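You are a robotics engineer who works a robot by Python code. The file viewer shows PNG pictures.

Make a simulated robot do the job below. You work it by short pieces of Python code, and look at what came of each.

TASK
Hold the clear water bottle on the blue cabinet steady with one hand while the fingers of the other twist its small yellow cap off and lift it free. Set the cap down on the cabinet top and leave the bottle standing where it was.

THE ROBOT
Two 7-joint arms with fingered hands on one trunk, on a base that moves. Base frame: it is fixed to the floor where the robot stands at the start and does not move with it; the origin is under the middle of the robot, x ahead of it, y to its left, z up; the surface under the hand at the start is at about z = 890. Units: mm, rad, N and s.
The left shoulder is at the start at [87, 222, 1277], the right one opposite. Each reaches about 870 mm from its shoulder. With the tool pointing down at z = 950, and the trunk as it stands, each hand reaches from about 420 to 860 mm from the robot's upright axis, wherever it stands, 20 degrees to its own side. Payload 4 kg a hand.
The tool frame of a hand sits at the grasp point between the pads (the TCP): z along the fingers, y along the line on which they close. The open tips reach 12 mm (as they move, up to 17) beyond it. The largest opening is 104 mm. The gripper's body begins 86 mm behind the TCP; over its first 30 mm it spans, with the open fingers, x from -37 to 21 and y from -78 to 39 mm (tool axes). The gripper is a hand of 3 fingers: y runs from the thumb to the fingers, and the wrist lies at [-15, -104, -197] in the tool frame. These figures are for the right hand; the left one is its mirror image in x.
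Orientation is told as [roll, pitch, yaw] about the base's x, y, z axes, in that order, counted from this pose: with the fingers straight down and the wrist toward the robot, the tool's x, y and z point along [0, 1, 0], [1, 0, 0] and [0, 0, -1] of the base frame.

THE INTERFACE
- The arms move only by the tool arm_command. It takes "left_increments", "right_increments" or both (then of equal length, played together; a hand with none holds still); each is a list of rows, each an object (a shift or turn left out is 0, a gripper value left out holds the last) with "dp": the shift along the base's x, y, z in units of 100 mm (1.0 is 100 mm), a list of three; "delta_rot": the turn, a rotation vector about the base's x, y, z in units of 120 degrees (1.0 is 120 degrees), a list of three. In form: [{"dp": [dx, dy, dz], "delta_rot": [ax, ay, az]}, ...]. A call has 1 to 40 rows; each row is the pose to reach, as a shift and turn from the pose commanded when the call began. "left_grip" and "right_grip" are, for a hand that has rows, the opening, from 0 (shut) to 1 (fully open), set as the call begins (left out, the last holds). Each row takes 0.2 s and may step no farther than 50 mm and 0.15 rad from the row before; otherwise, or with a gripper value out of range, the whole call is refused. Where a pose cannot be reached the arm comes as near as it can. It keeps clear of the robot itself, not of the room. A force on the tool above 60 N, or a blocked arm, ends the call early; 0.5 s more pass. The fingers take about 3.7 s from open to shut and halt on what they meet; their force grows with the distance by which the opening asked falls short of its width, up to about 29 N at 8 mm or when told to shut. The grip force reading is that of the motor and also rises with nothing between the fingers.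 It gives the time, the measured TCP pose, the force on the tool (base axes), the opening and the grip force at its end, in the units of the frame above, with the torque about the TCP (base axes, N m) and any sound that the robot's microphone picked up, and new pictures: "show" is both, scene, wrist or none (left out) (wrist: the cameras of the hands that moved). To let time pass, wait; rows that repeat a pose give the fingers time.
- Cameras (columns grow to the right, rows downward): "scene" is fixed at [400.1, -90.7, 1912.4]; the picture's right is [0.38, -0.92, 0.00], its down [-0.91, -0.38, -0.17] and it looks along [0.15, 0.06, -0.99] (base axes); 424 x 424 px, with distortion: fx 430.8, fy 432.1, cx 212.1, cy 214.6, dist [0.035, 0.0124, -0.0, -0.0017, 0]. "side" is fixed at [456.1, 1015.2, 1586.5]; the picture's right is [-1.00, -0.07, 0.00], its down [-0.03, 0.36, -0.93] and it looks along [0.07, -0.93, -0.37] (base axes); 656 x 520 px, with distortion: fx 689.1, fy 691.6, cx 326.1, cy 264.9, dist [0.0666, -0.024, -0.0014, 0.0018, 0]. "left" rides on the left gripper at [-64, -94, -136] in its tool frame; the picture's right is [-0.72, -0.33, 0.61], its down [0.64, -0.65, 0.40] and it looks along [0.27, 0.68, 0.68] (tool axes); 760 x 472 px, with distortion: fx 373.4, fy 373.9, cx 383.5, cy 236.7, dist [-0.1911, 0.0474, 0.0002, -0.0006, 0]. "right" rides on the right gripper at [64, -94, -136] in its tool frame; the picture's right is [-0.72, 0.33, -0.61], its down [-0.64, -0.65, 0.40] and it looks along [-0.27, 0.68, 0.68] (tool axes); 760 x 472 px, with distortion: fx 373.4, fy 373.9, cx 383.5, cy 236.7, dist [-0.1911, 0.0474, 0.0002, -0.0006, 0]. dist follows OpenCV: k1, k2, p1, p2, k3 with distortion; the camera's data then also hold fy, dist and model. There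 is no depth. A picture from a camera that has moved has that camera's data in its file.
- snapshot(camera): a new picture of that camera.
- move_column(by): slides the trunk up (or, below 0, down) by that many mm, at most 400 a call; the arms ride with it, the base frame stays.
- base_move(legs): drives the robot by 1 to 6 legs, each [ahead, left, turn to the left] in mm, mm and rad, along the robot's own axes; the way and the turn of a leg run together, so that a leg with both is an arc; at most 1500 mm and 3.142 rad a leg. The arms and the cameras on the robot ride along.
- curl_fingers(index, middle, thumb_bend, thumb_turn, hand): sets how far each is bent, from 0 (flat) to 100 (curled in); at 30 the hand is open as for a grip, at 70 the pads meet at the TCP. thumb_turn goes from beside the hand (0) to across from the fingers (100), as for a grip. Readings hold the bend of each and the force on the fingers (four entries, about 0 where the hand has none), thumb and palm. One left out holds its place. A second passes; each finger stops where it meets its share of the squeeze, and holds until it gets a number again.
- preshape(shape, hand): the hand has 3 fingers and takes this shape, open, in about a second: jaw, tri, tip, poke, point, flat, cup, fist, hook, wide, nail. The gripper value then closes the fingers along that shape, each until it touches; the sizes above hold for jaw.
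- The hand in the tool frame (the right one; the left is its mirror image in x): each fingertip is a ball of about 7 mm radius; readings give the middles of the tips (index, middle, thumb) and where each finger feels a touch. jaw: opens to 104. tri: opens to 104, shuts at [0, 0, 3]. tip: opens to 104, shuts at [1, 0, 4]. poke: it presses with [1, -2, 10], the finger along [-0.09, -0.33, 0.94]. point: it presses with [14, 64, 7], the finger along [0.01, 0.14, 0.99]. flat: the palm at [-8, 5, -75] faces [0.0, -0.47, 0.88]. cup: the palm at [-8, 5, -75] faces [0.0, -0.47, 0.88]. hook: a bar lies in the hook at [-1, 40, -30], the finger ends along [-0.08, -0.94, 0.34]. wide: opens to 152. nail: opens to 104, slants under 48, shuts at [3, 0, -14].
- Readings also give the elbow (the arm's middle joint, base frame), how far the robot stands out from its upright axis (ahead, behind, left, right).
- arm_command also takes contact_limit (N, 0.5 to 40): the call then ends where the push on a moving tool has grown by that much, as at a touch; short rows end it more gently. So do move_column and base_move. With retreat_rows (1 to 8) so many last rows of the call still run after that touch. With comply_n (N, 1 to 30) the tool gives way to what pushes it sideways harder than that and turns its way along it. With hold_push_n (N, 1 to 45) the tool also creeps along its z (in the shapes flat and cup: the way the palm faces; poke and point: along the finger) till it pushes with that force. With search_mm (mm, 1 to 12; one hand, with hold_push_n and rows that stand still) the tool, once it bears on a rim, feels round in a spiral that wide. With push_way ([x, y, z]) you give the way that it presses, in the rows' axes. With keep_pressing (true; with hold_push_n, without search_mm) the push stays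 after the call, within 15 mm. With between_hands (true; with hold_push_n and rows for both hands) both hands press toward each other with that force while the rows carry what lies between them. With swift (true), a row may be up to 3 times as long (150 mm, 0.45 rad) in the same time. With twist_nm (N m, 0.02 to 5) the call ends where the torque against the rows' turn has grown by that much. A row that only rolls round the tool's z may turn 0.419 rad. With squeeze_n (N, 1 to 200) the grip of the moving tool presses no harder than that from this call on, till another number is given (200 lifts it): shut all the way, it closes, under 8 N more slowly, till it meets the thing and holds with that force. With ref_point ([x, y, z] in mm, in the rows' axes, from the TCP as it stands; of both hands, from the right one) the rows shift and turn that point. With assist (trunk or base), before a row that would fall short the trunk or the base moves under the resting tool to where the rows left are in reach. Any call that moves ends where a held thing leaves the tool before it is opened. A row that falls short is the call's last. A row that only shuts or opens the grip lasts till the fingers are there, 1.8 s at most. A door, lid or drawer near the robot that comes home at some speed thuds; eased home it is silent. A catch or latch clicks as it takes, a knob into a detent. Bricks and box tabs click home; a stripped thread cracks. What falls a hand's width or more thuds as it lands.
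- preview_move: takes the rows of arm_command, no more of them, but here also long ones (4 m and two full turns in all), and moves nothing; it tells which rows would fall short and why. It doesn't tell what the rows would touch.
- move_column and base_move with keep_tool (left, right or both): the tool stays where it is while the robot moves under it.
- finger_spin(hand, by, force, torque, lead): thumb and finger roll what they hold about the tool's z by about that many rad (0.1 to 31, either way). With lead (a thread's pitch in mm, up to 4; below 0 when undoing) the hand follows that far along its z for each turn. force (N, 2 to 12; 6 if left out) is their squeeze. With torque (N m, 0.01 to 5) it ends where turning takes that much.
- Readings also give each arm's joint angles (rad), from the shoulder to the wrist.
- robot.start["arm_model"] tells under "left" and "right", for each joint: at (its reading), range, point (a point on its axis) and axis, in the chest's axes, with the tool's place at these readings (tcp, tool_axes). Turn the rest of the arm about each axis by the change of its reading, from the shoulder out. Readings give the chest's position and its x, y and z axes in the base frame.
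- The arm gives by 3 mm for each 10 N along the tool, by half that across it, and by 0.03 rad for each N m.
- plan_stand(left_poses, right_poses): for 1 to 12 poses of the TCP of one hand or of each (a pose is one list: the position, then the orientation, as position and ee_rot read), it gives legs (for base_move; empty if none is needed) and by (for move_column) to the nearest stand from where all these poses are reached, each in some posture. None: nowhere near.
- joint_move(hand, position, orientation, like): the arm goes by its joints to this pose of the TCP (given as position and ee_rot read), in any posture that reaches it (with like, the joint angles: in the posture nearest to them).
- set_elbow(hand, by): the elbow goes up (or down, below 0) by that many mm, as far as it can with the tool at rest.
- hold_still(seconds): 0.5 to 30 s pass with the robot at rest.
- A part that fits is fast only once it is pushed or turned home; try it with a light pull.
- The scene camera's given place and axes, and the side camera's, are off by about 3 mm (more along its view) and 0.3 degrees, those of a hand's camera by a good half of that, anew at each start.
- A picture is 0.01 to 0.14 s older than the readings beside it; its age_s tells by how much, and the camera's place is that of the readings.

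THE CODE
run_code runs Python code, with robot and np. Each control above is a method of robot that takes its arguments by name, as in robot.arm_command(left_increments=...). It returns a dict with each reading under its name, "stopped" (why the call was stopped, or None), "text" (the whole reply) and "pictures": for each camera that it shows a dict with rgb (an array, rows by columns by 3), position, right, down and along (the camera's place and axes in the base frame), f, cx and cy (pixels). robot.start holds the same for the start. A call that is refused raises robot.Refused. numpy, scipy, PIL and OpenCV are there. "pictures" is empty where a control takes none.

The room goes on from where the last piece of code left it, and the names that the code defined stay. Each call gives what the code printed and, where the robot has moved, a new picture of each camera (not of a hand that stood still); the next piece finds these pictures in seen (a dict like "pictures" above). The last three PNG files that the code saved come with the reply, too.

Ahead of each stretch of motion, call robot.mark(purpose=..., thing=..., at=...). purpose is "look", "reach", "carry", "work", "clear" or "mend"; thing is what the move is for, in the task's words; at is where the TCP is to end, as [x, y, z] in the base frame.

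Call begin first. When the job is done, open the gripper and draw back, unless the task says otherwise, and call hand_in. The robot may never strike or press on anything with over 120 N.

Request:
begin()

```text
The code runs in /workdir/runs/start0.
t: 0.0
left_position: [524.6, 241.5, 1241.4]
left_ee_rot: [0.001, 0.001, 0.0]
left_ft_force: [-0.7, 0.7, 0.0]
left_moment: [-0.02, 0.04, -0.01]
left_width: 103.6
left_finger_force: 0.1
left_shape: jaw
left_bend: [30.0, 30.0, 30.0, 97.0]
left_finger forces: [0.1, 0.0, 0.0, 0.1, 0.1, 0.0]
left_fingertips: [[-5.5, 58.0, 2.6], [11.4, 58.8, 4.6], [-0.1, -58.7, 2.6]]
left_joint angles: [0.981, 1.192, -0.314, 2.101, 1.22, -1.787, 0.885]
left_elbow: [278.5, 481.4, 1259.8]
right_position: [534.7, -274.1, 1314.1]
right_ee_rot: [0.0, 0.003, 0.0]
right_ft_force: [0.2, -0.2, -1.0]
right_moment: [-0.01, -0.04, -0.02]
right_width: 103.5
right_finger_force: 0.0
right_shape: jaw
right_bend: [30.0, 30.0, 30.0, 97.0]
right_finger forces: [0.0, 0.1, 0.0, 0.0, 0.1, 0.0]
right_fingertips: [[6.2, 58.3, 2.8], [-10.7, 58.4, 3.5], [-0.2, -59.2, 2.2]]
right_joint angles: [1.208, 1.333, -0.429, 1.92, -1.749, 1.747, -2.363]
right_elbow: [261.5, -490.9, 1324.9]
trunk travel left (down, up): [-683.0, 257.0]
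robot x, y, heading: [-2.8, 2.9, 0.002]
stands out: [612.0, 305.0, 561.0, 565.0]
chest position: [3.6, -0.0, 1266.6]
chest axes: [[1.0, 0.0, -0.0024], [0.0, 1.0, 0.0001], [0.0024, -0.0001, 1.0]]
at 0 s; pictures: scene, right, left, side
```

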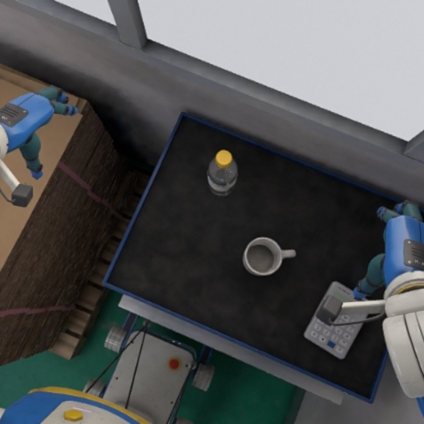

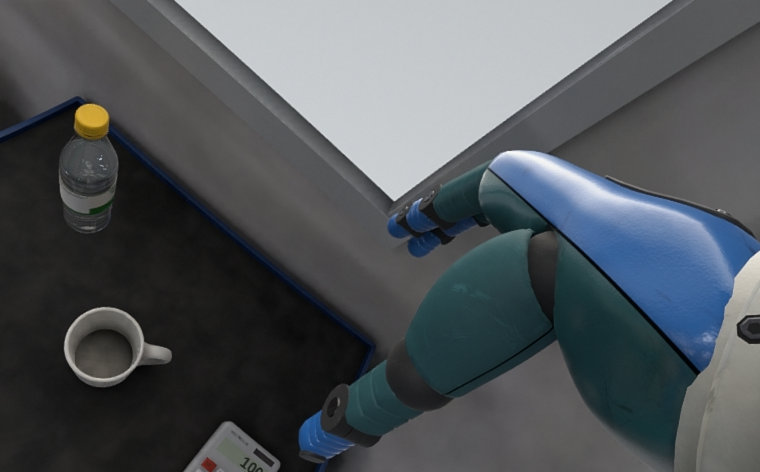

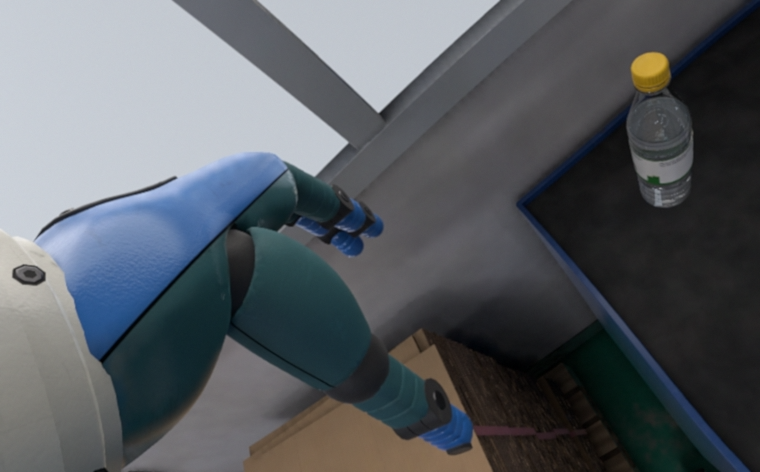

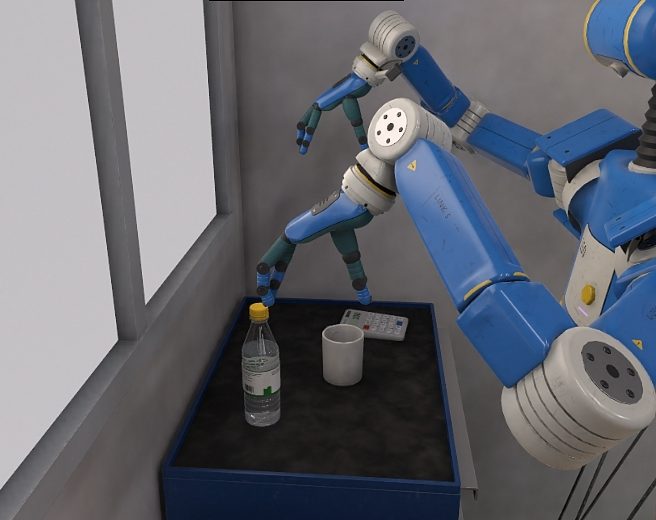

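```python
import numpy as np, cv2, json
from PIL import Image
S=robot.start
print(S.keys())
for k,p in S['pictures'].items():
    print(k,{a:(b if a!='rgb' else b.shape) for a,b in p.items()})
print(json.dumps(S['arm_model'],default=lambda o:np.asarray(o).tolist()))
def crop(p,box,s,name):
    im=Image.fromarray(p['rgb']).crop(box); im=im.resize((im.width*s,im.height*s),Image.BICUBIC); im.save(name)
P=S['pictures']
crop(P['side'],(220,290,320,440),6,'a.png')
crop(P['right'],(40,90,140,240),6,'b.png')
crop(P['left'],(610,40,720,220),6,'c.png')
```

```text
dict_keys(['stopped', 'text', 't', 'left_position', 'left_ee_rot', 'left_ft_force', 'left_moment', 'left_width', 'left_finger_force', 'left_shape', 'left_bend', 'left_finger forces', 'left_fingertips', 'left_joint angles', 'left_elbow', 'right_position', 'right_ee_rot', 'right_ft_force', 'right_moment', 'right_width', 'right_finger_force', 'right_shape', 'right_bend', 'right_finger forces', 'right_fingertips', 'right_joint angles', 'right_elbow', 'trunk travel left (down, up)', 'robot x, y, heading', 'stands out', 'chest position', 'chest axes', 'pictures', 'arm_model'])
scene {'position': array([ 400.1,  -90.7, 1912.4]), 'right': array([ 0.3828, -0.9238,  0.    ]), 'down': array([-0.911 , -0.3774, -0.1662]), 'along': array([ 0.1535,  0.0636, -0.9861]), 'f': 430.8, 'cx': 212.1, 'cy': 214.6, 'fy': 432.1, 'dist': array([ 0.035 ,  0.0124, -0.    , -0.0017,  0.    ]), 'model': 'radial', 'age_s': 0.087, 'rgb': (424, 424, 3)}
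right {'position': array([ 440.1, -208.2, 1450.8]), 'right': array([ 0.3286, -0.7189,  0.6125]), 'down': array([-0.6529, -0.6416, -0.4027]), 'along': array([ 0.6824, -0.2675, -0.6803]), 'f': 373.4, 'cx': 383.5, 'cy': 236.7, 'fy': 373.9, 'dist': array([-0.1911,  0.0474,  0.0002, -0.0006,  0.    ]), 'model': 'radial', 'age_s': 0.09, 'rgb': (472, 760, 3)}
left {'position': array([ 431.4,  175.5, 1378.6]), 'right': array([-0.327 , -0.7202, -0.612 ]), 'down': array([-0.6541,  0.6399, -0.4035]), 'along': array([ 0.6821,  0.2683, -0.6803]), 'f': 373.4, 'cx': 383.5, 'cy': 236.7, 'fy': 373.9, 'dist': array([-0.1911,  0.0474,  0.0002, -0.0006,  0.    ]), 'model': 'radial', 'age_s': 0.086, 'rgb': (472, 760, 3)}
side {'position': array([ 456.1, 1015.2, 1586.5]), 'right': array([-0.9972, -0.0746,  0.    ]), 'down': array([-0.0272,  0.3643, -0.9309]), 'along': array([ 0.0694, -0.9283, -0.3653]), 'f': 689.1, 'cx': 326.1, 'cy': 264.9, 'fy': 691.6, 'dist': array([ 0.0666, -0.024 , -0.0014,  0.0018,  0.    ]), 'model': 'radial', 'age_s': 0.081, 'rgb': (520, 656, 3)}
{"left": {"at": [0.98053, 1.19189, -0.31398, 2.10207, 1.22051, -1.78687, 0.88575], "range": [[-1.15192, 2.96706], [-0.40143, 2.56563], [-2.56563, 2.56563], [0.03491, 2.51327], [-2.86234, 2.86234], [-2.00713, 2.00713], [-3.00197, 3.00197]], "point": [[66.9, 155.1, 1.0], [84.1, 222.4, 9.8], [134.2, 303.7, 0.0], [272.9, 482.0, -5.9], [334.7, 420.7, 55.9], [413.6, 256.2, 174.4], [446.9, 256.2, 130.6]], "axis": [[0.0007, -0.9554, -0.2954], [0.5547, -0.2454, 0.7951], [-0.522, -0.8468, 0.1027], [0.445, -0.3731, -0.8141], [-0.363, 0.7559, -0.5448], [-0.6162, -0.6333, -0.4681], [-0.6048, -0.0001, 0.7964]], "slides": [false, false, false, false, false, false, false], "tcp": [518.8, 241.1, -22.4], "tool_axes": [[-0.0007, 1.0, -0.0003], [1.0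, 0.0007, 0.0038], [0.0038, -0.0003, -1.0]]}, "right": {"at": [1.20847, 1.33378, -0.43005, 1.91951, -1.74899, 1.74655, -2.3637], "range": [[-1.15192, 2.96706], [-0.40143, 2.56563], [-2.56563, 2.56563], [0.03491, 2.51327], [-2.86234, 2.86234], [-2.00713, 2.00713], [-3.00197, 3.00197]], "point": [[66.9, -154.9, 1.0], [86.2, -220.9, 13.9], [132.1, -304.9, 21.7], [258.9, -488.2, 58.9], [325.5, -437.9, 125.4], [424.0, -287.5, 248.0], [457.2, -287.5, 204.2]], "axis": [[-0.0007, -0.9553, 0.2956], [-0.3523, -0.2764, -0.8941], [0.4781, -0.8745, 0.0819], [-0.5844, -0.2471, 0.7729], [0.4528, 0.6911, 0.5634], [-0.5591, 0.7123, -0.4244], [0.6047, 0.0001, -0.7964]], "slides": [false, false, false, false, false, false, false], "tcp": [529.1, -272.4, 51.1], "tool_axes": [[-0.0002, 1.0, 0.0], [1.0, 0.0002, 0.0036], [0.0036, 0.0, -1.0]]}}
at 0 s; pictures: a.png, b.png, c.png
```

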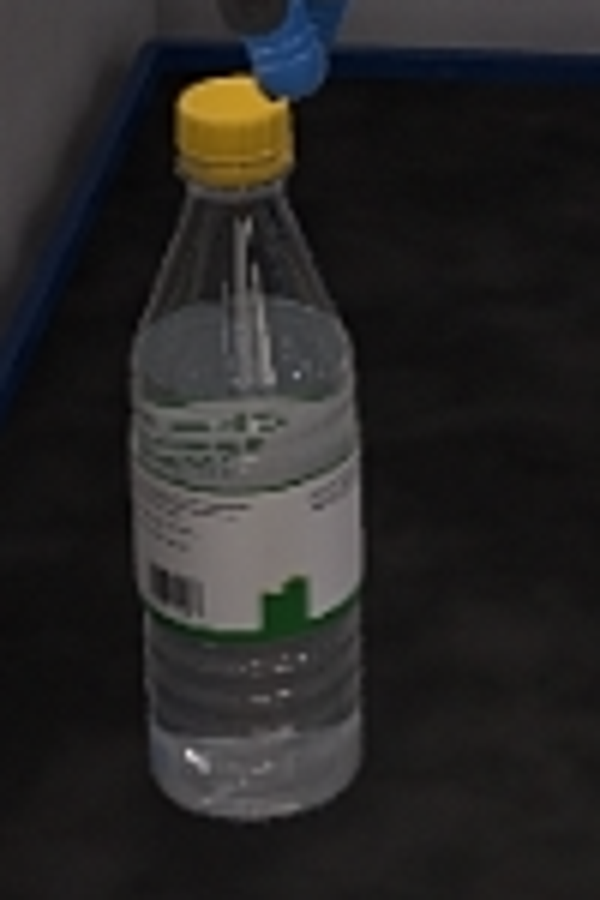

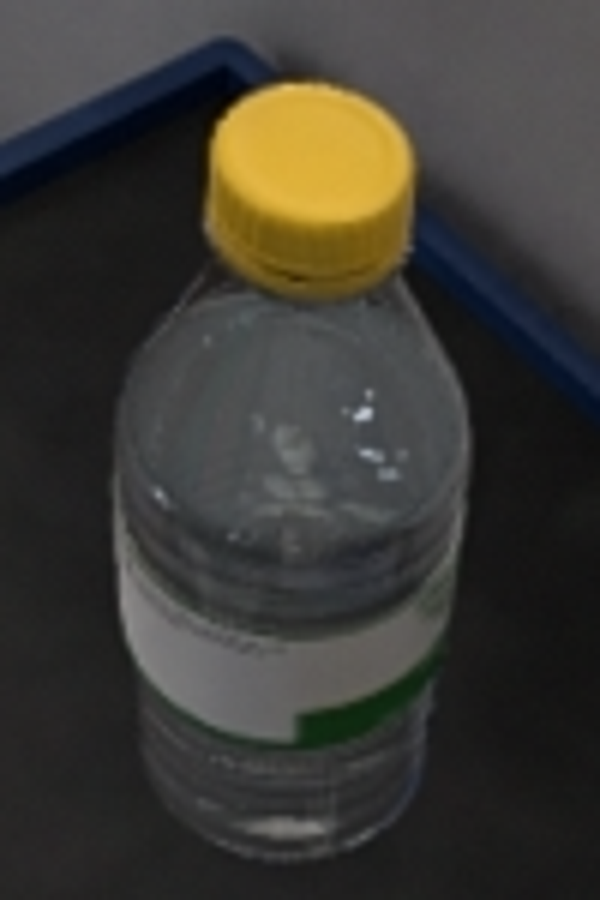

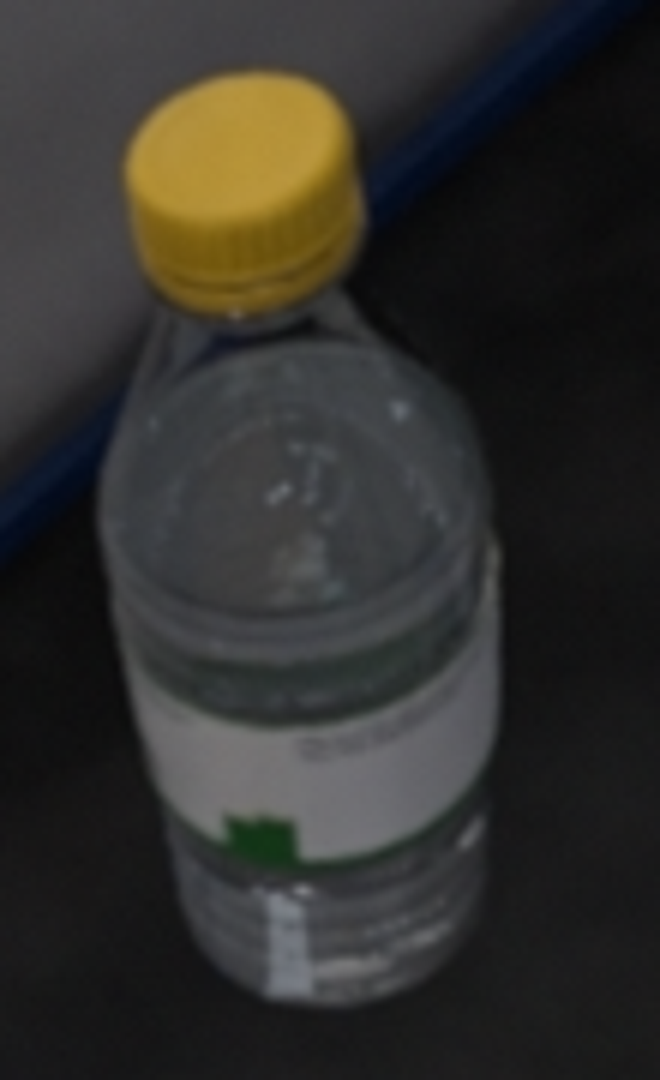

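```python
def K(p): return np.array([[p['f'],0,p['cx']],[0,p['fy'],p['cy']],[0,0,1.]])
def Rm(p): return np.array([p['right'],p['down'],p['along']])
def ray(p,uv):
    n=cv2.undistortPointsIter(np.array([[uv]],float),K(p),np.array(p['dist']),None,None,(3,100,1e-9))[0,0]
    d=Rm(p).T@np.array([n[0],n[1],1]); return np.array(p['position']),d/np.linalg.norm(d)
def proj(p,X):
    X=np.atleast_2d(X).astype(float); c=(X-p['position'])@Rm(p).T
    return cv2.projectPoints(c,np.zeros(3),np.zeros(3),K(p),np.array(p['dist']))[0][:,0]
def tri(obs):
    A=np.zeros((3,3));b=np.zeros(3)
    for p,uv in obs:
        o,d=ray(p,uv);M=np.eye(3)-np.outer(d,d);A+=M;b+=M@o
    X=np.linalg.solve(A,b)
    return X,[np.round(proj(p,X)[0]-uv,1) for p,uv in obs]
def onz(p,uv,z):
    o,d=ray(p,uv);return o+d*(z-o[2])/d[2]
def u(box,s,xy): return (box[0]+(xy[0]+.5)/s-.5, box[1]+(xy[1]+.5)/s-.5)
print('cap top',tri([(P['side'],u((220,290),6,(234,101))),(P['right'],u((40,90),6,(313,150))),(P['left'],u((610,40),6,(240,148))),(P['scene'],(223.6,157.3))]))
print('cap top',tri([(P['right'],u((40,90),6,(313,150))),(P['left'],u((610,40),6,(240,148)))]))
print('far left corner',tri([(P['scene'],(183,113)),(P['right'],(78,97)),(P['left'],(518,205)),(P['side'],(163,470))]))
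print('far right corner',tri([(P['right'],(375,346)),(P['side'],(245,298))]))
print('near left corner',tri([(P['scene'],(103,286)),(P['side'],(459,486))]))
print('near right corner',tri([(P['scene'],(372,402)),(P['side'],(433,303))]))
print('mug',tri([(P['scene'],(263,256)),(P['side'],(343,333)),(P['right'],(103,346))]))
crop(P['scene'],(190,135,310,285),6,'a.png')
crop(P['side'],(140,0,656,520),2,'b.png')
crop(P['scene'],(0,0,424,424),2,'c.png')
```

```text
cap top (array([ 641.72572309,  -12.24826925, 1106.74080632]), [array([ 2.1, -0.8]), array([3.4, 2. ]), array([1.5, 2. ]), array([-1.2, -2.6])])
cap top (array([ 639.88473571,  -10.35946471, 1110.75974866]), [array([ 0.7, -0.9]), array([1.1, 0.8])])
far left corner (array([771.39576124, 145.97843204, 896.28603416]), [array([-1.7, -2.7]), array([3. , 2.4]), array([0.5, 1. ]), array([ 3. , -0.8])])
far right corner (array([ 769.62790378, -510.75084648,  893.11149064]), [array([ 0., -0.]), array([0.1, 0. ])])
near left corner (array([313.05441876, 144.73943252, 891.53621247]), [array([ 1.4, -2.5]), array([4.4, 0.1])])
near right corner (array([ 309.93177488, -512.10302153,  895.00001213]), [array([ 0.4, -1.2]), array([ 1.2, -0. ])])
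mug (array([ 506.12260111, -163.53843335,  984.09761285]), [array([-0.8, -1.7]), array([3. , 0.2]), array([ 3.9, -0.7])])
at 0 s; pictures: a.png, b.png, c.png
```

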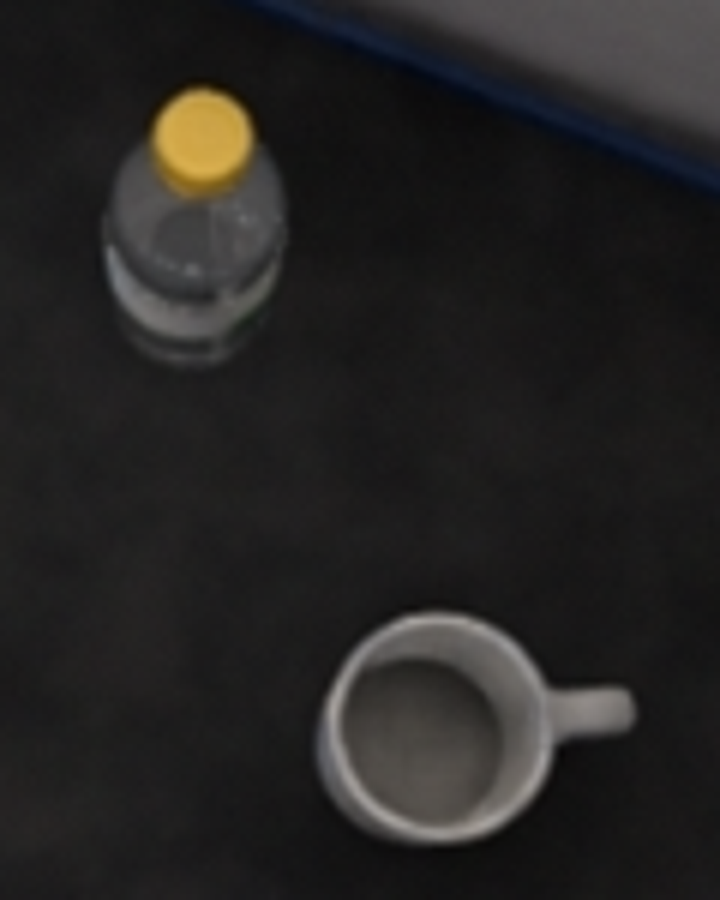

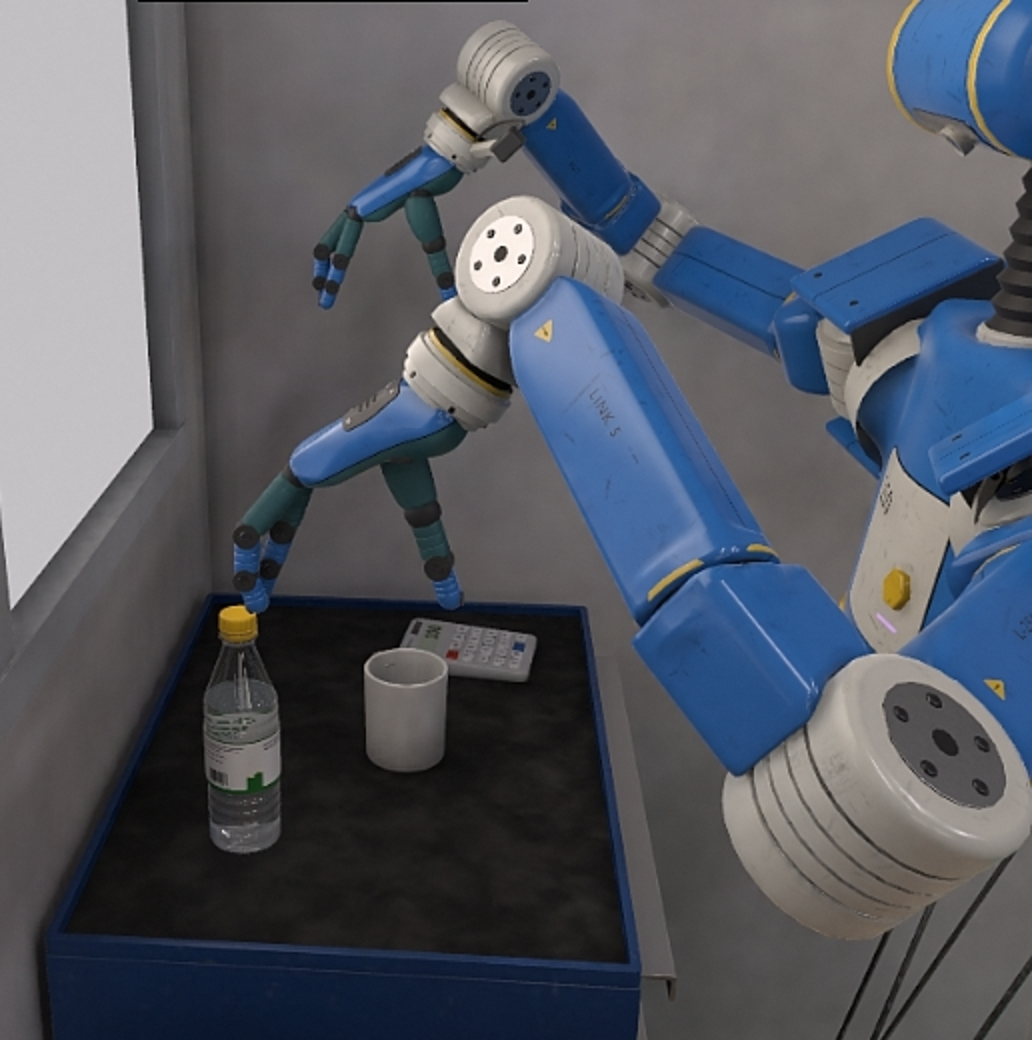

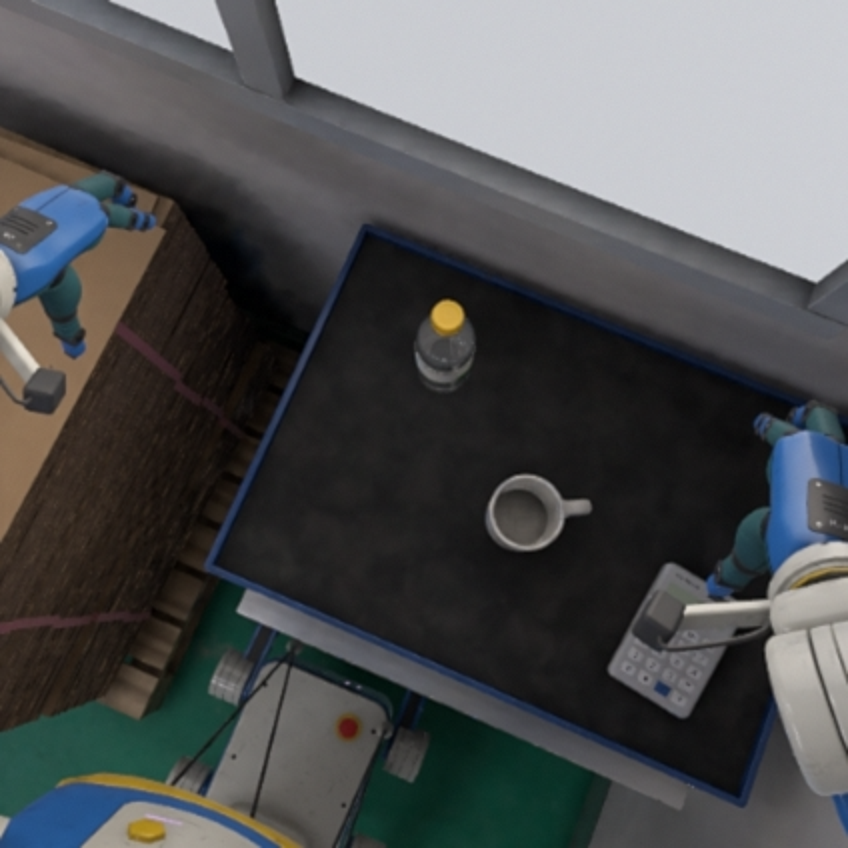

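```python
from scipy.spatial.transform import Rotation as Ro, Slerp
print('cardboard corner',tri([(P['scene'],(88,101)),(P['left'],(434,345))]))
print('strap',tri([(P['scene'],(60,163)),(P['left'],(474,428))]))
print('window frame',tri([(P['scene'],(142,48)),(P['left'],(359,150)),(P['side'],(117,341))]))
# overlay of the bottle profile
def overlay(p,box,s,name,circles,pts=[]):
    im=np.array(Image.fromarray(p['rgb']).crop(box).resize(((box[2]-box[0])*s,(box[3]-box[1])*s),Image.BICUBIC))
    im=(255*(im/255.)**0.7).astype(np.uint8)
    t=np.linspace(0,2*np.pi,60)
    for (x,y,z,r) in circles:
        q=proj(p,np.c_[x+r*np.cos(t),y+r*np.sin(t),z+0*t]); q=(q-box[:2]+.5)*s-.5
        cv2.polylines(im,[np.round(q).astype(np.int32)],False,(255,0,0),1)
    for X in pts:
        q=(proj(p,X)[0]-box[:2]+.5)*s-.5; cv2.circle(im,tuple(int(v) for v in np.round(q)),3,(0,255,0),-1)
    Image.fromarray(im).save(name)
c=[(640,-10.5,1110,15.5),(640,-10.5,1094,15.5),(640,-10.5,890,31),(640,-10.5,1030,32),(640,-10.5,960,32)]
overlay(P['side'],(220,290,320,440),6,'a.png',c);overlay(P['right'],(40,90,140,240),6,'b.png',c);overlay(P['left'],(610,40,720,220),6,'c.png',c)
R0=np.array([[0,1,0],[1,0,0],[0,0,-1.]]).T
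def Rof(rpy): return Ro.from_euler('xyz',rpy).as_matrix()@R0
def rpyof(R): return Ro.from_matrix(R@R0.T).as_euler('xyz')
def Rside(a,tilt=0):
    a=np.radians(a);t=np.radians(tilt)
    z=np.array([np.cos(a)*np.cos(t),-np.sin(a)*np.cos(t),-np.sin(t)]);y=np.array([np.sin(a),np.cos(a),0]);return np.c_[np.cross(y,z),y,z]
def row(p0,Ra,p,R): return {'dp':((np.array(p)-p0)/100).tolist(),'delta_rot':(Ro.from_matrix(R@Ra.T).as_rotvec()/np.radians(120)).tolist()}
pL=np.array(S['left_position']);RL=Rof(S['left_ee_rot']);pR=np.array(S['right_position']);RR=Rof(S['right_ee_rot'])
for a,t in [(70,0),(80,0),(80,10)]:
    R=Rside(a,t);g=np.array([640,-10.5,990])
    r=robot.preview_move(left_increments=[row(pL,RL,g-100*R[:,2]+[0,0,20],R),row(pL,RL,g,R)])
    print(a,t,r)
for yaw in [0,20,40]:
    R=Rof([0,0,np.radians(yaw)])
    print(yaw,robot.preview_move(right_increments=[row(pR,RR,[640,-10.5,1160],R),row(pR,RR,[640,-10.5,1105],R),row(pR,RR,[640,-130,1105],R),row(pR,RR,[640,-130,905],R)])['text'])
```

```text
cardboard corner (array([745.87331495, 430.80657424, 753.95268416]), [array([0.7, 0.6]), array([-1.1,  0.3])])
strap (array([532.05465628, 355.45954615, 925.43649542]), [array([-1.4, -1.4]), array([ 3.7, -0.3])])
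window frame (array([ 779.52223363,  225.74465962, 1153.09166614]), [array([ -7.3, -11.9]), array([13.5, -8.7]), array([9.4, 5.2])])
70 0 {'stopped': None, 'text': 'every row is in reach\nleft fingertips at the last pose, as now bent (base frame): [[694.0, 6.0, 997.0], [696.0, 6.0, 980.0], [584.0, -33.0, 991.0]]', 'every row is in reach': '', 'left fingertips at the last pose, as now bent (base frame)': [[694.0, 6.0, 997.0], [696.0, 6.0, 980.0], [584.0, -33.0, 991.0]], 'pictures': {}}
80 0 {'stopped': None, 'text': 'every row is in reach\nleft fingertips at the last pose, as now bent (base frame): [[697.0, -4.0, 997.0], [698.0, -5.0, 980.0], [581.0, -23.0, 991.0]]', 'every row is in reach': '', 'left fingertips at the last pose, as now bent (base frame)': [[697.0, -4.0, 997.0], [698.0, -5.0, 980.0], [581.0, -23.0, 991.0]], 'pictures': {}}
80 10 {'stopped': None, 'text': 'every row is in reach\nleft fingertips at the last pose, as now bent (base frame): [[697.0, -5.0, 996.0], [697.0, -3.0, 979.0], [581.0, -23.0, 991.0]]', 'every row is in reach': '', 'left fingertips at the last pose, as now bent (base frame)': [[697.0, -5.0, 996.0], [697.0, -3.0, 979.0], [581.0, -23.0, 991.0]], 'pictures': {}}
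0 every row is in reach
right fingertips at the last pose, as now bent (base frame): [[697.0, -122.0, 904.0], [698.0, -139.0, 903.0], [580.0, -128.0, 905.0]]
20 every row is in reach
right fingertips at the last pose, as now bent (base frame): [[692.0, -103.0, 904.0], [699.0, -119.0, 903.0], [584.0, -149.0, 905.0]]
40 every row is in reach
right fingertips at the last pose, as now bent (base frame): [[680.0, -86.0, 904.0], [692.0, -99.0, 903.0], [594.0, -166.0, 905.0]]
at 0 s; pictures: scene, side, a.png, b.png, c.png
```

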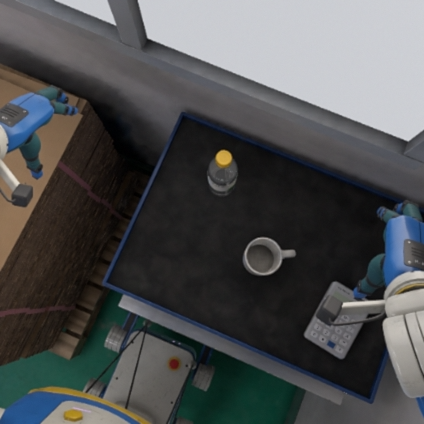

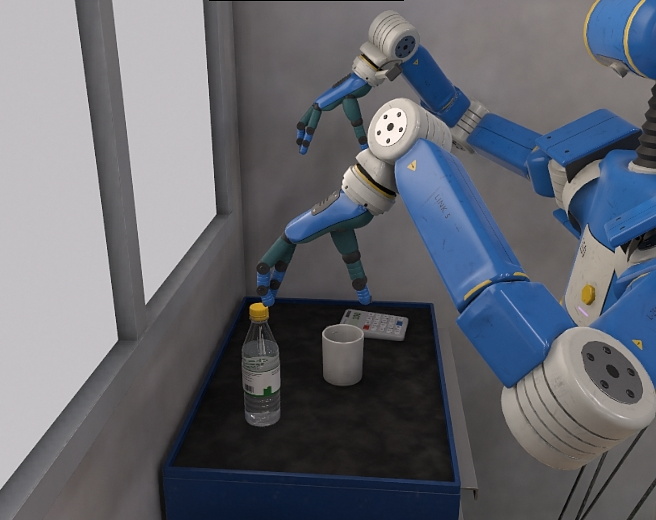

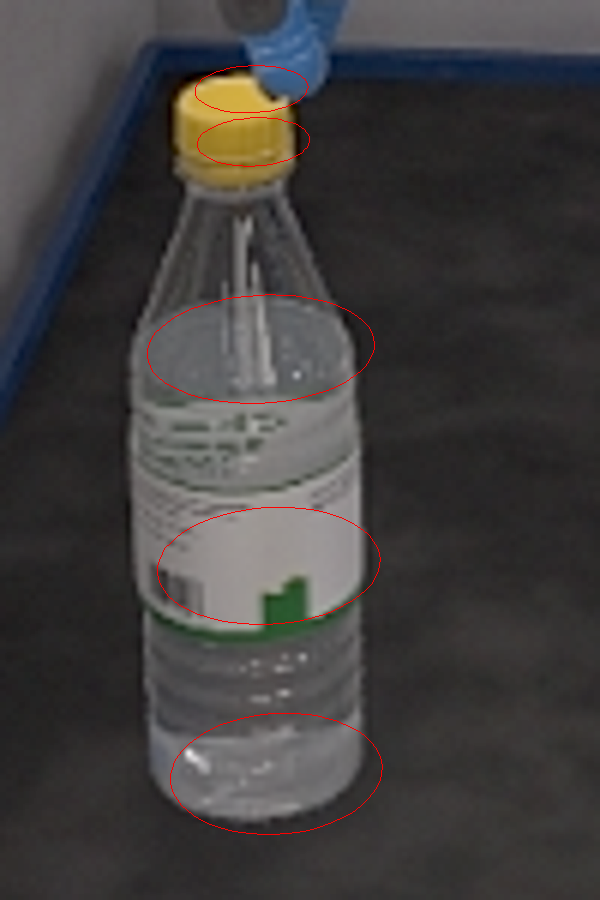

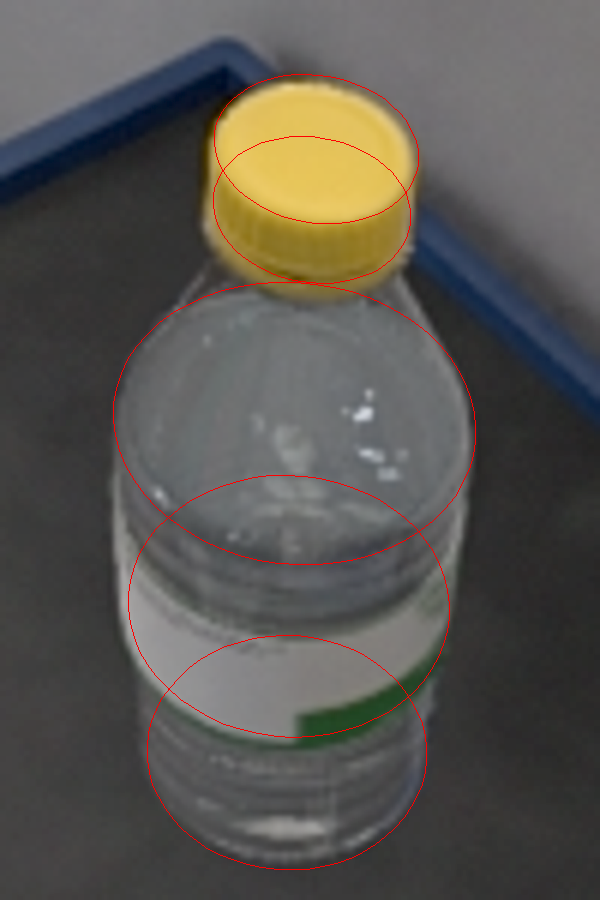

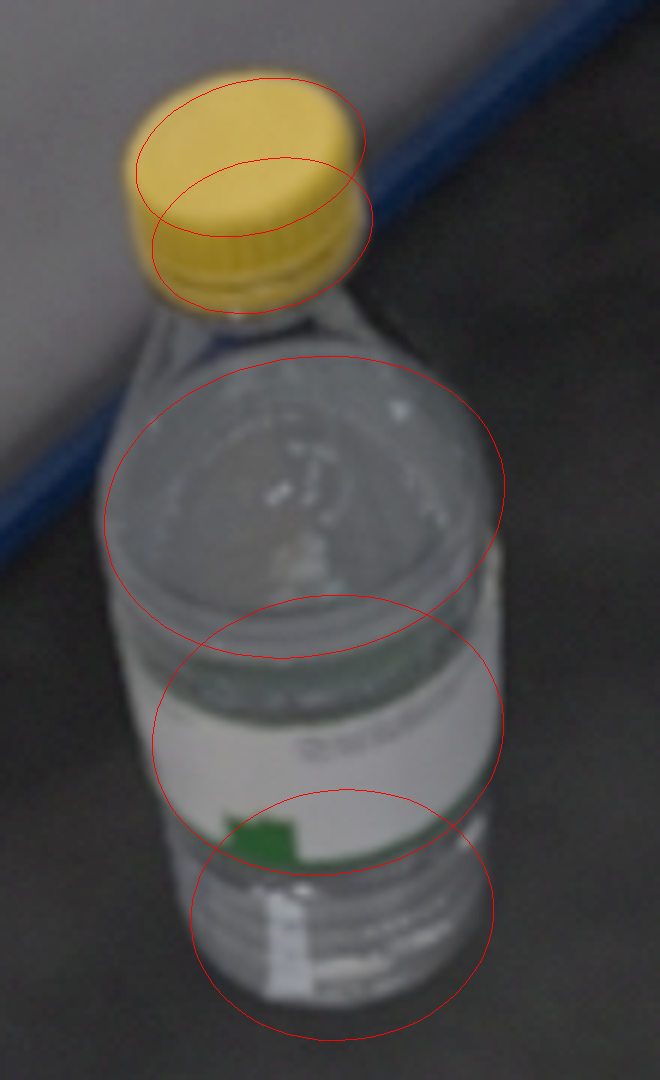

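```python
def bez(C,t):
    C=[np.array(c,float) for c in C]
    while len(C)>1: C=[a+(b-a)*t for a,b in zip(C,C[1:])]
    return C[0]
def ease(t): return t*t*(3-2*t)
def path(p0,Ra,ctrl,Rb,n,rot_end=1.0):
    C=[p0]+list(ctrl); T=np.linspace(0,1,400); Q=np.array([bez(C,t) for t in T])
    s=np.r_[0,np.cumsum(np.linalg.norm(np.diff(Q,axis=0),axis=1))]
    rv=Ro.from_matrix(Rb@Ra.T).as_rotvec(); rows=[];ps=[p0];fs=[0]
    for i in range(1,n+1):
        t=np.interp(ease(i/n)*s[-1],s,T); p=bez(C,t); f=ease(min(1,i/n/rot_end))
        rows.append(row(p0,Ra,p,Ro.from_rotvec(rv*f).as_matrix()@Ra)); ps.append(p);fs.append(f)
    print('max step',np.linalg.norm(np.diff(ps,axis=0),axis=1).max().round(1),(np.diff(fs).max()*np.linalg.norm(rv)).round(3))
    return rows
B=np.array([641.5,-10.5])
RLg=Rside(75,8); zL=RLg[:,2]
gL=np.array([B[0],B[1],988])+8*zL
preL=gL-40*zL
rows=path(pL,RL,[pL+[20,0,-110],preL-130*zL,preL],RLg,20,0.85)
pv=robot.preview_move(left_increments=rows);print(pv['text'])
if 'every row is in reach' in pv['text']:
    robot.mark(purpose='reach',thing='clear water bottle',at=gL.tolist())
    r=robot.arm_command(left_increments=rows,left_grip=1.0,show='both');print(r['text']);print(preL,rpyof(RLg))
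```

```text
max step 28.1 0.128
every row is in reach
left fingertips at the last pose, as now bent (base frame): [[689.0, 31.0, 999.0], [690.0, 33.0, 982.0], [576.0, 2.0, 993.0]]
t: 5.3
left_position: [632.1, 20.9, 992.6]
left_ee_rot: [-1.433, -0.002, 0.266]
left_ft_force: [-0.6, 0.7, -0.5]
left_moment: [-0.03, 0.0, 0.0]
left_width: 103.6
left_finger_force: 0.2
left_shape: jaw
left_bend: [30.0, 30.0, 30.0, 97.0]
left_finger forces: [0.0, 0.0, 0.0, 0.1, 0.0, 0.1]
left_fingertips: [[-5.5, 58.0, 2.6], [11.4, 58.8, 4.6], [-0.1, -58.7, 2.6]]
left_joint angles: [0.253, 0.316, -0.354, 1.637, 1.044, -0.358, 0.838]
left_elbow: [181.5, 310.3, 977.3]
right_position: [534.9, -273.5, 1314.6]
right_ee_rot: [0.002, 0.003, 0.0]
right_ft_force: [-0.6, -0.4, 0.0]
right_moment: [0.0, 0.03, 0.01]
right_width: 103.5
right_finger_force: 0.1
right_shape: jaw
right_bend: [30.0, 30.0, 30.0, 97.0]
right_finger forces: [0.0, 0.0, 0.0, 0.0, 0.1, 0.0]
right_fingertips: [[6.2, 58.3, 2.8], [-10.7, 58.4, 3.5], [-0.2, -59.2, 2.2]]
right_joint angles: [1.206, 1.335, -0.429, 1.92, -1.749, 1.745, -2.363]
right_elbow: [262.3, -487.6, 1325.6]
left joints allow a turn about the tool's z of: [0.0, -3.142]
trunk travel left (down, up): [-683.0, 257.0]
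robot x, y, heading: [-2.8, 2.9, 0.002]
stands out: [702.0, 306.0, 381.0, 567.0]
chest position: [2.7, -0.1, 1268.1]
chest axes: [[1.0, 0.0, -0.0023], [0.0, 1.0, 0.0008], [0.0023, -0.0008, 1.0]]
[633.29839245  20.10881608 992.45353923] [-1.43116999  0.          0.26179939]
at 5 s; pictures: scene, left, side
```

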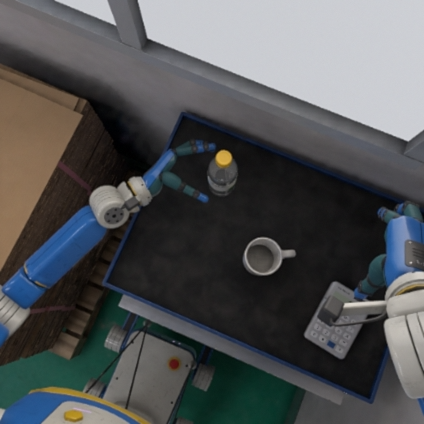

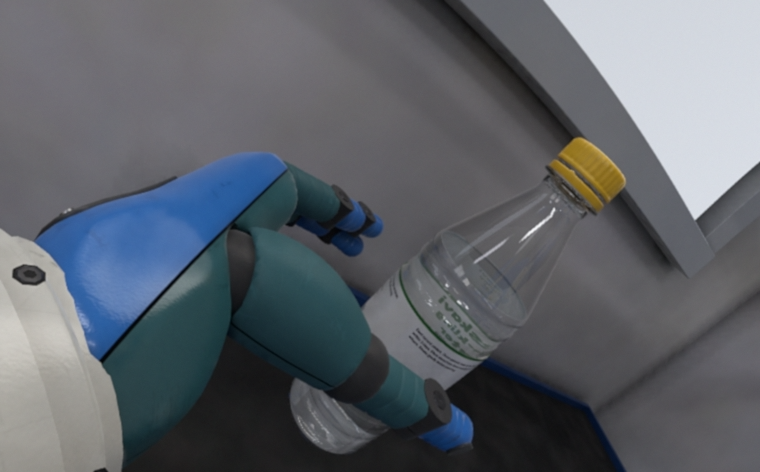

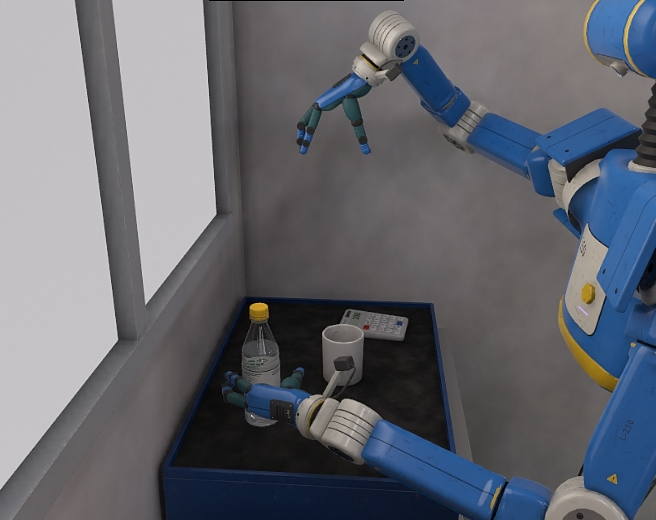

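```python
P1=dict(seen)
c=[(641.5,-10.5,1109,15.5),(641.5,-10.5,1095,15.5),(641.5,-10.5,895,30),(641.5,-10.5,1025,32.5),(641.5,-10.5,1000,32.5),(641.5,-10.5,960,32.5)]
overlay(P1['left'],(270,120,650,472),3,'a.png',c)
overlay(P1['left'],(530,125,640,235),8,'b.png',c)
```

```text
at 5 s; pictures: a.png, b.png
```

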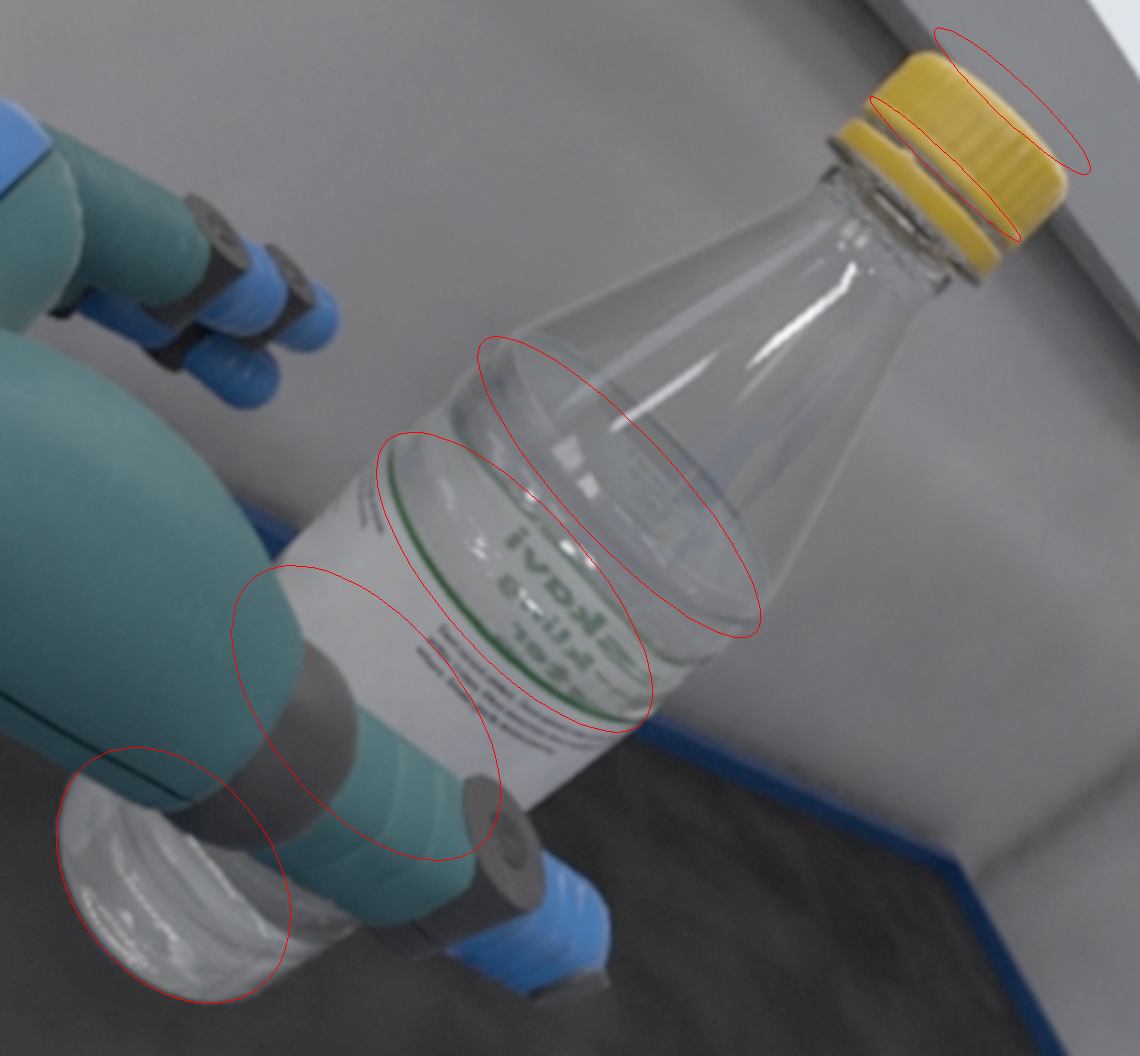

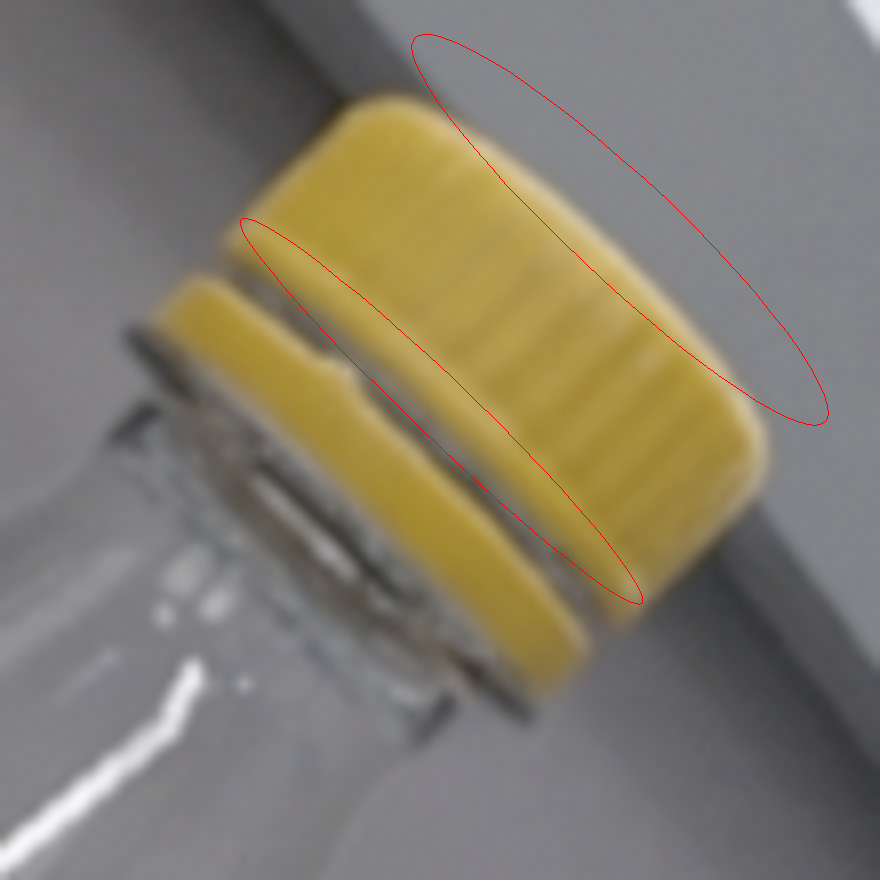

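```python
B=np.array([641.8,-11.0])
gL=np.array([B[0],B[1],985])+8*zL
p=np.array(r['left_position'])
rows=path(p,RLg,[gL],RLg,5)
robot.mark(purpose='reach',thing='clear water bottle',at=gL.tolist())
r=robot.arm_command(left_increments=rows,left_grip=0.76)
def show(r,h):
    print('t',r['t'],'stopped',r['stopped'])
    for k,v in r.items():
        if k.startswith(h) or not (k.startswith(('left','right','chest','trunk','robot','stands')) or k in('text','pictures','t','stopped')): print('  ',k,v)
show(r,'left')
if r['stopped'] is None and max(r['left_finger forces'])<1:
    r=robot.arm_command(left_increments=[{}],left_grip=0.0,squeeze_n=20,show='both');show(r,'left')
```

```text
max step 12.5 0.0
t 6.7 stopped None
   left_position [644.7, -20.6, 985.1]
   left_ee_rot [-1.433, -0.002, 0.266]
   left_ft_force [-0.7, -0.3, 0.5]
   left_moment [0.01, 0.03, -0.02]
   left_width 79.4
   left_finger_force 0.0
   left_shape jaw
   left_bend [39.0, 40.0, 40.0, 99.0]
   left_finger forces [0.0, 0.0, 0.1, 0.0, 0.1, 0.0]
   left_fingertips [[-5.8, 45.1, 4.0], [10.5, 47.5, 4.4], [-0.2, -46.9, 3.1]]
   left_joint angles [0.3, 0.216, -0.374, 1.546, 0.969, -0.335, 0.84]
   left_elbow [194.8, 276.0, 975.6]
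   left joints allow a turn about the tool's z of [0.175, -2.793]
t 8.7 stopped None
   left_position [644.7, -20.9, 985.2]
   left_ee_rot [-1.433, -0.003, 0.266]
   left_ft_force [0.0, -1.0, 0.8]
   left_mean force [0.26, -0.25, -0.06]
   left_moment [0.04, -0.05, -0.02]
   left_width 51.7
   left_finger_force 20.3
   left_shape jaw
   left_bend [49.0, 48.0, 52.0, 100.0]
   left_finger forces [11.3, 6.7, 0.0, 0.0, 16.6, 0.1]
   left_fingertips [[-6.2, 33.8, 4.4], [11.4, 36.3, 3.9], [-1.2, -29.3, 3.7]]
   left_touch [[-5.8, 32.2, -1.4], [11.1, 32.0, 2.0], [0.2, -27.0, -2.9]]
   left_joint angles [0.3, 0.216, -0.374, 1.546, 0.969, -0.333, 0.84]
   left_elbow [194.8, 276.0, 975.6]
   left joints allow a turn about the tool's z of [0.175, -2.793]
at 9 s; pictures: scene, left, side
```

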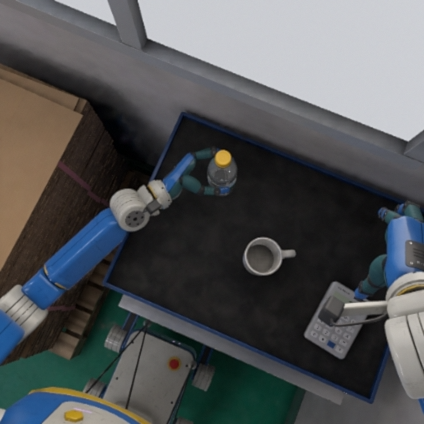

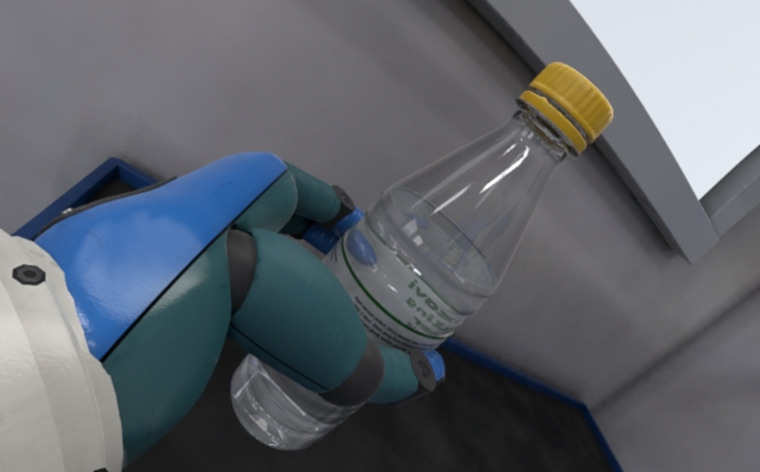

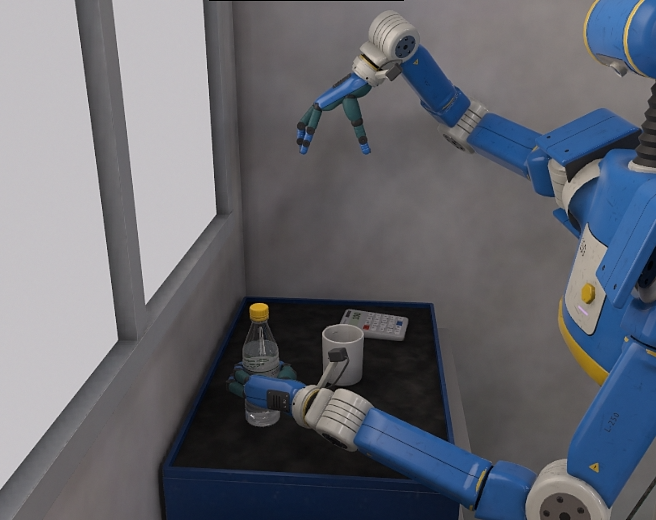

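```python
P2=dict(seen); P2['right']=robot.snapshot(camera='right')['pictures']['right']
c=[(641.5,-10.5,1106.5,15.5),(641.5,-10.5,1094,15.5),(641.5,-10.5,895,30),(641.5,-10.5,1025,32),(641.5,-10.5,1002,31),(641.5,-10.5,960,31)]
overlay(P2['left'],(220,50,640,472),3,'a.png',c)
overlay(P2['right'],(40,90,140,240),6,'b.png',c)
def ycen(p,box):
    im=p['rgb'][box[1]:box[3],box[0]:box[2]].astype(float); m=(im[...,0]-im[...,2]>45)&(im[...,1]-im[...,2]>30)
    yy,xx=np.nonzero(m); return np.array([xx.mean()+box[0],yy.mean()+box[1]]),m.sum()
for k,b in [('scene',(200,140,245,180)),('side',(240,295,280,330)),('right',(60,90,125,150))]:
    print(k,ycen(P[k],b),ycen(P2[k],b))
obs=[(P['left'],ycen(P['left'],(615,40,690,110))[0]),(P['right'],ycen(P['right'],(60,90,125,150))[0]),(P1['left'],ycen(P1['left'],(530,125,640,235))[0])]
print(tri(obs))
obs=[(P2['right'],ycen(P2['right'],(60,90,125,150))[0]),(P2['left'],ycen(P2['left'],(500,50,630,170))[0])]
print(tri(obs))
```

```text
scene (array([223.09375, 158.34375]), np.int64(256)) (array([222.66801619, 158.14979757]), np.int64(247))
side (array([258.26421405, 311.41137124]), np.int64(299)) (array([258.66242038, 311.35350318]), np.int64(314))
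right (array([ 91.07685009, 120.68975332]), np.int64(1054)) (array([ 89.01157184, 118.57859209]), np.int64(1037))
(array([ 641.26216404,  -10.35001253, 1099.34743847]), [array([0.9, 2.5]), array([ 1.9, -0.4]), array([ 2. , -2.1])])
(array([ 641.50854343,   -7.83214559, 1098.92076205]), [array([-0.1, -0.5]), array([0.3, 1.5])])
at 9 s; pictures: a.png, b.png
```

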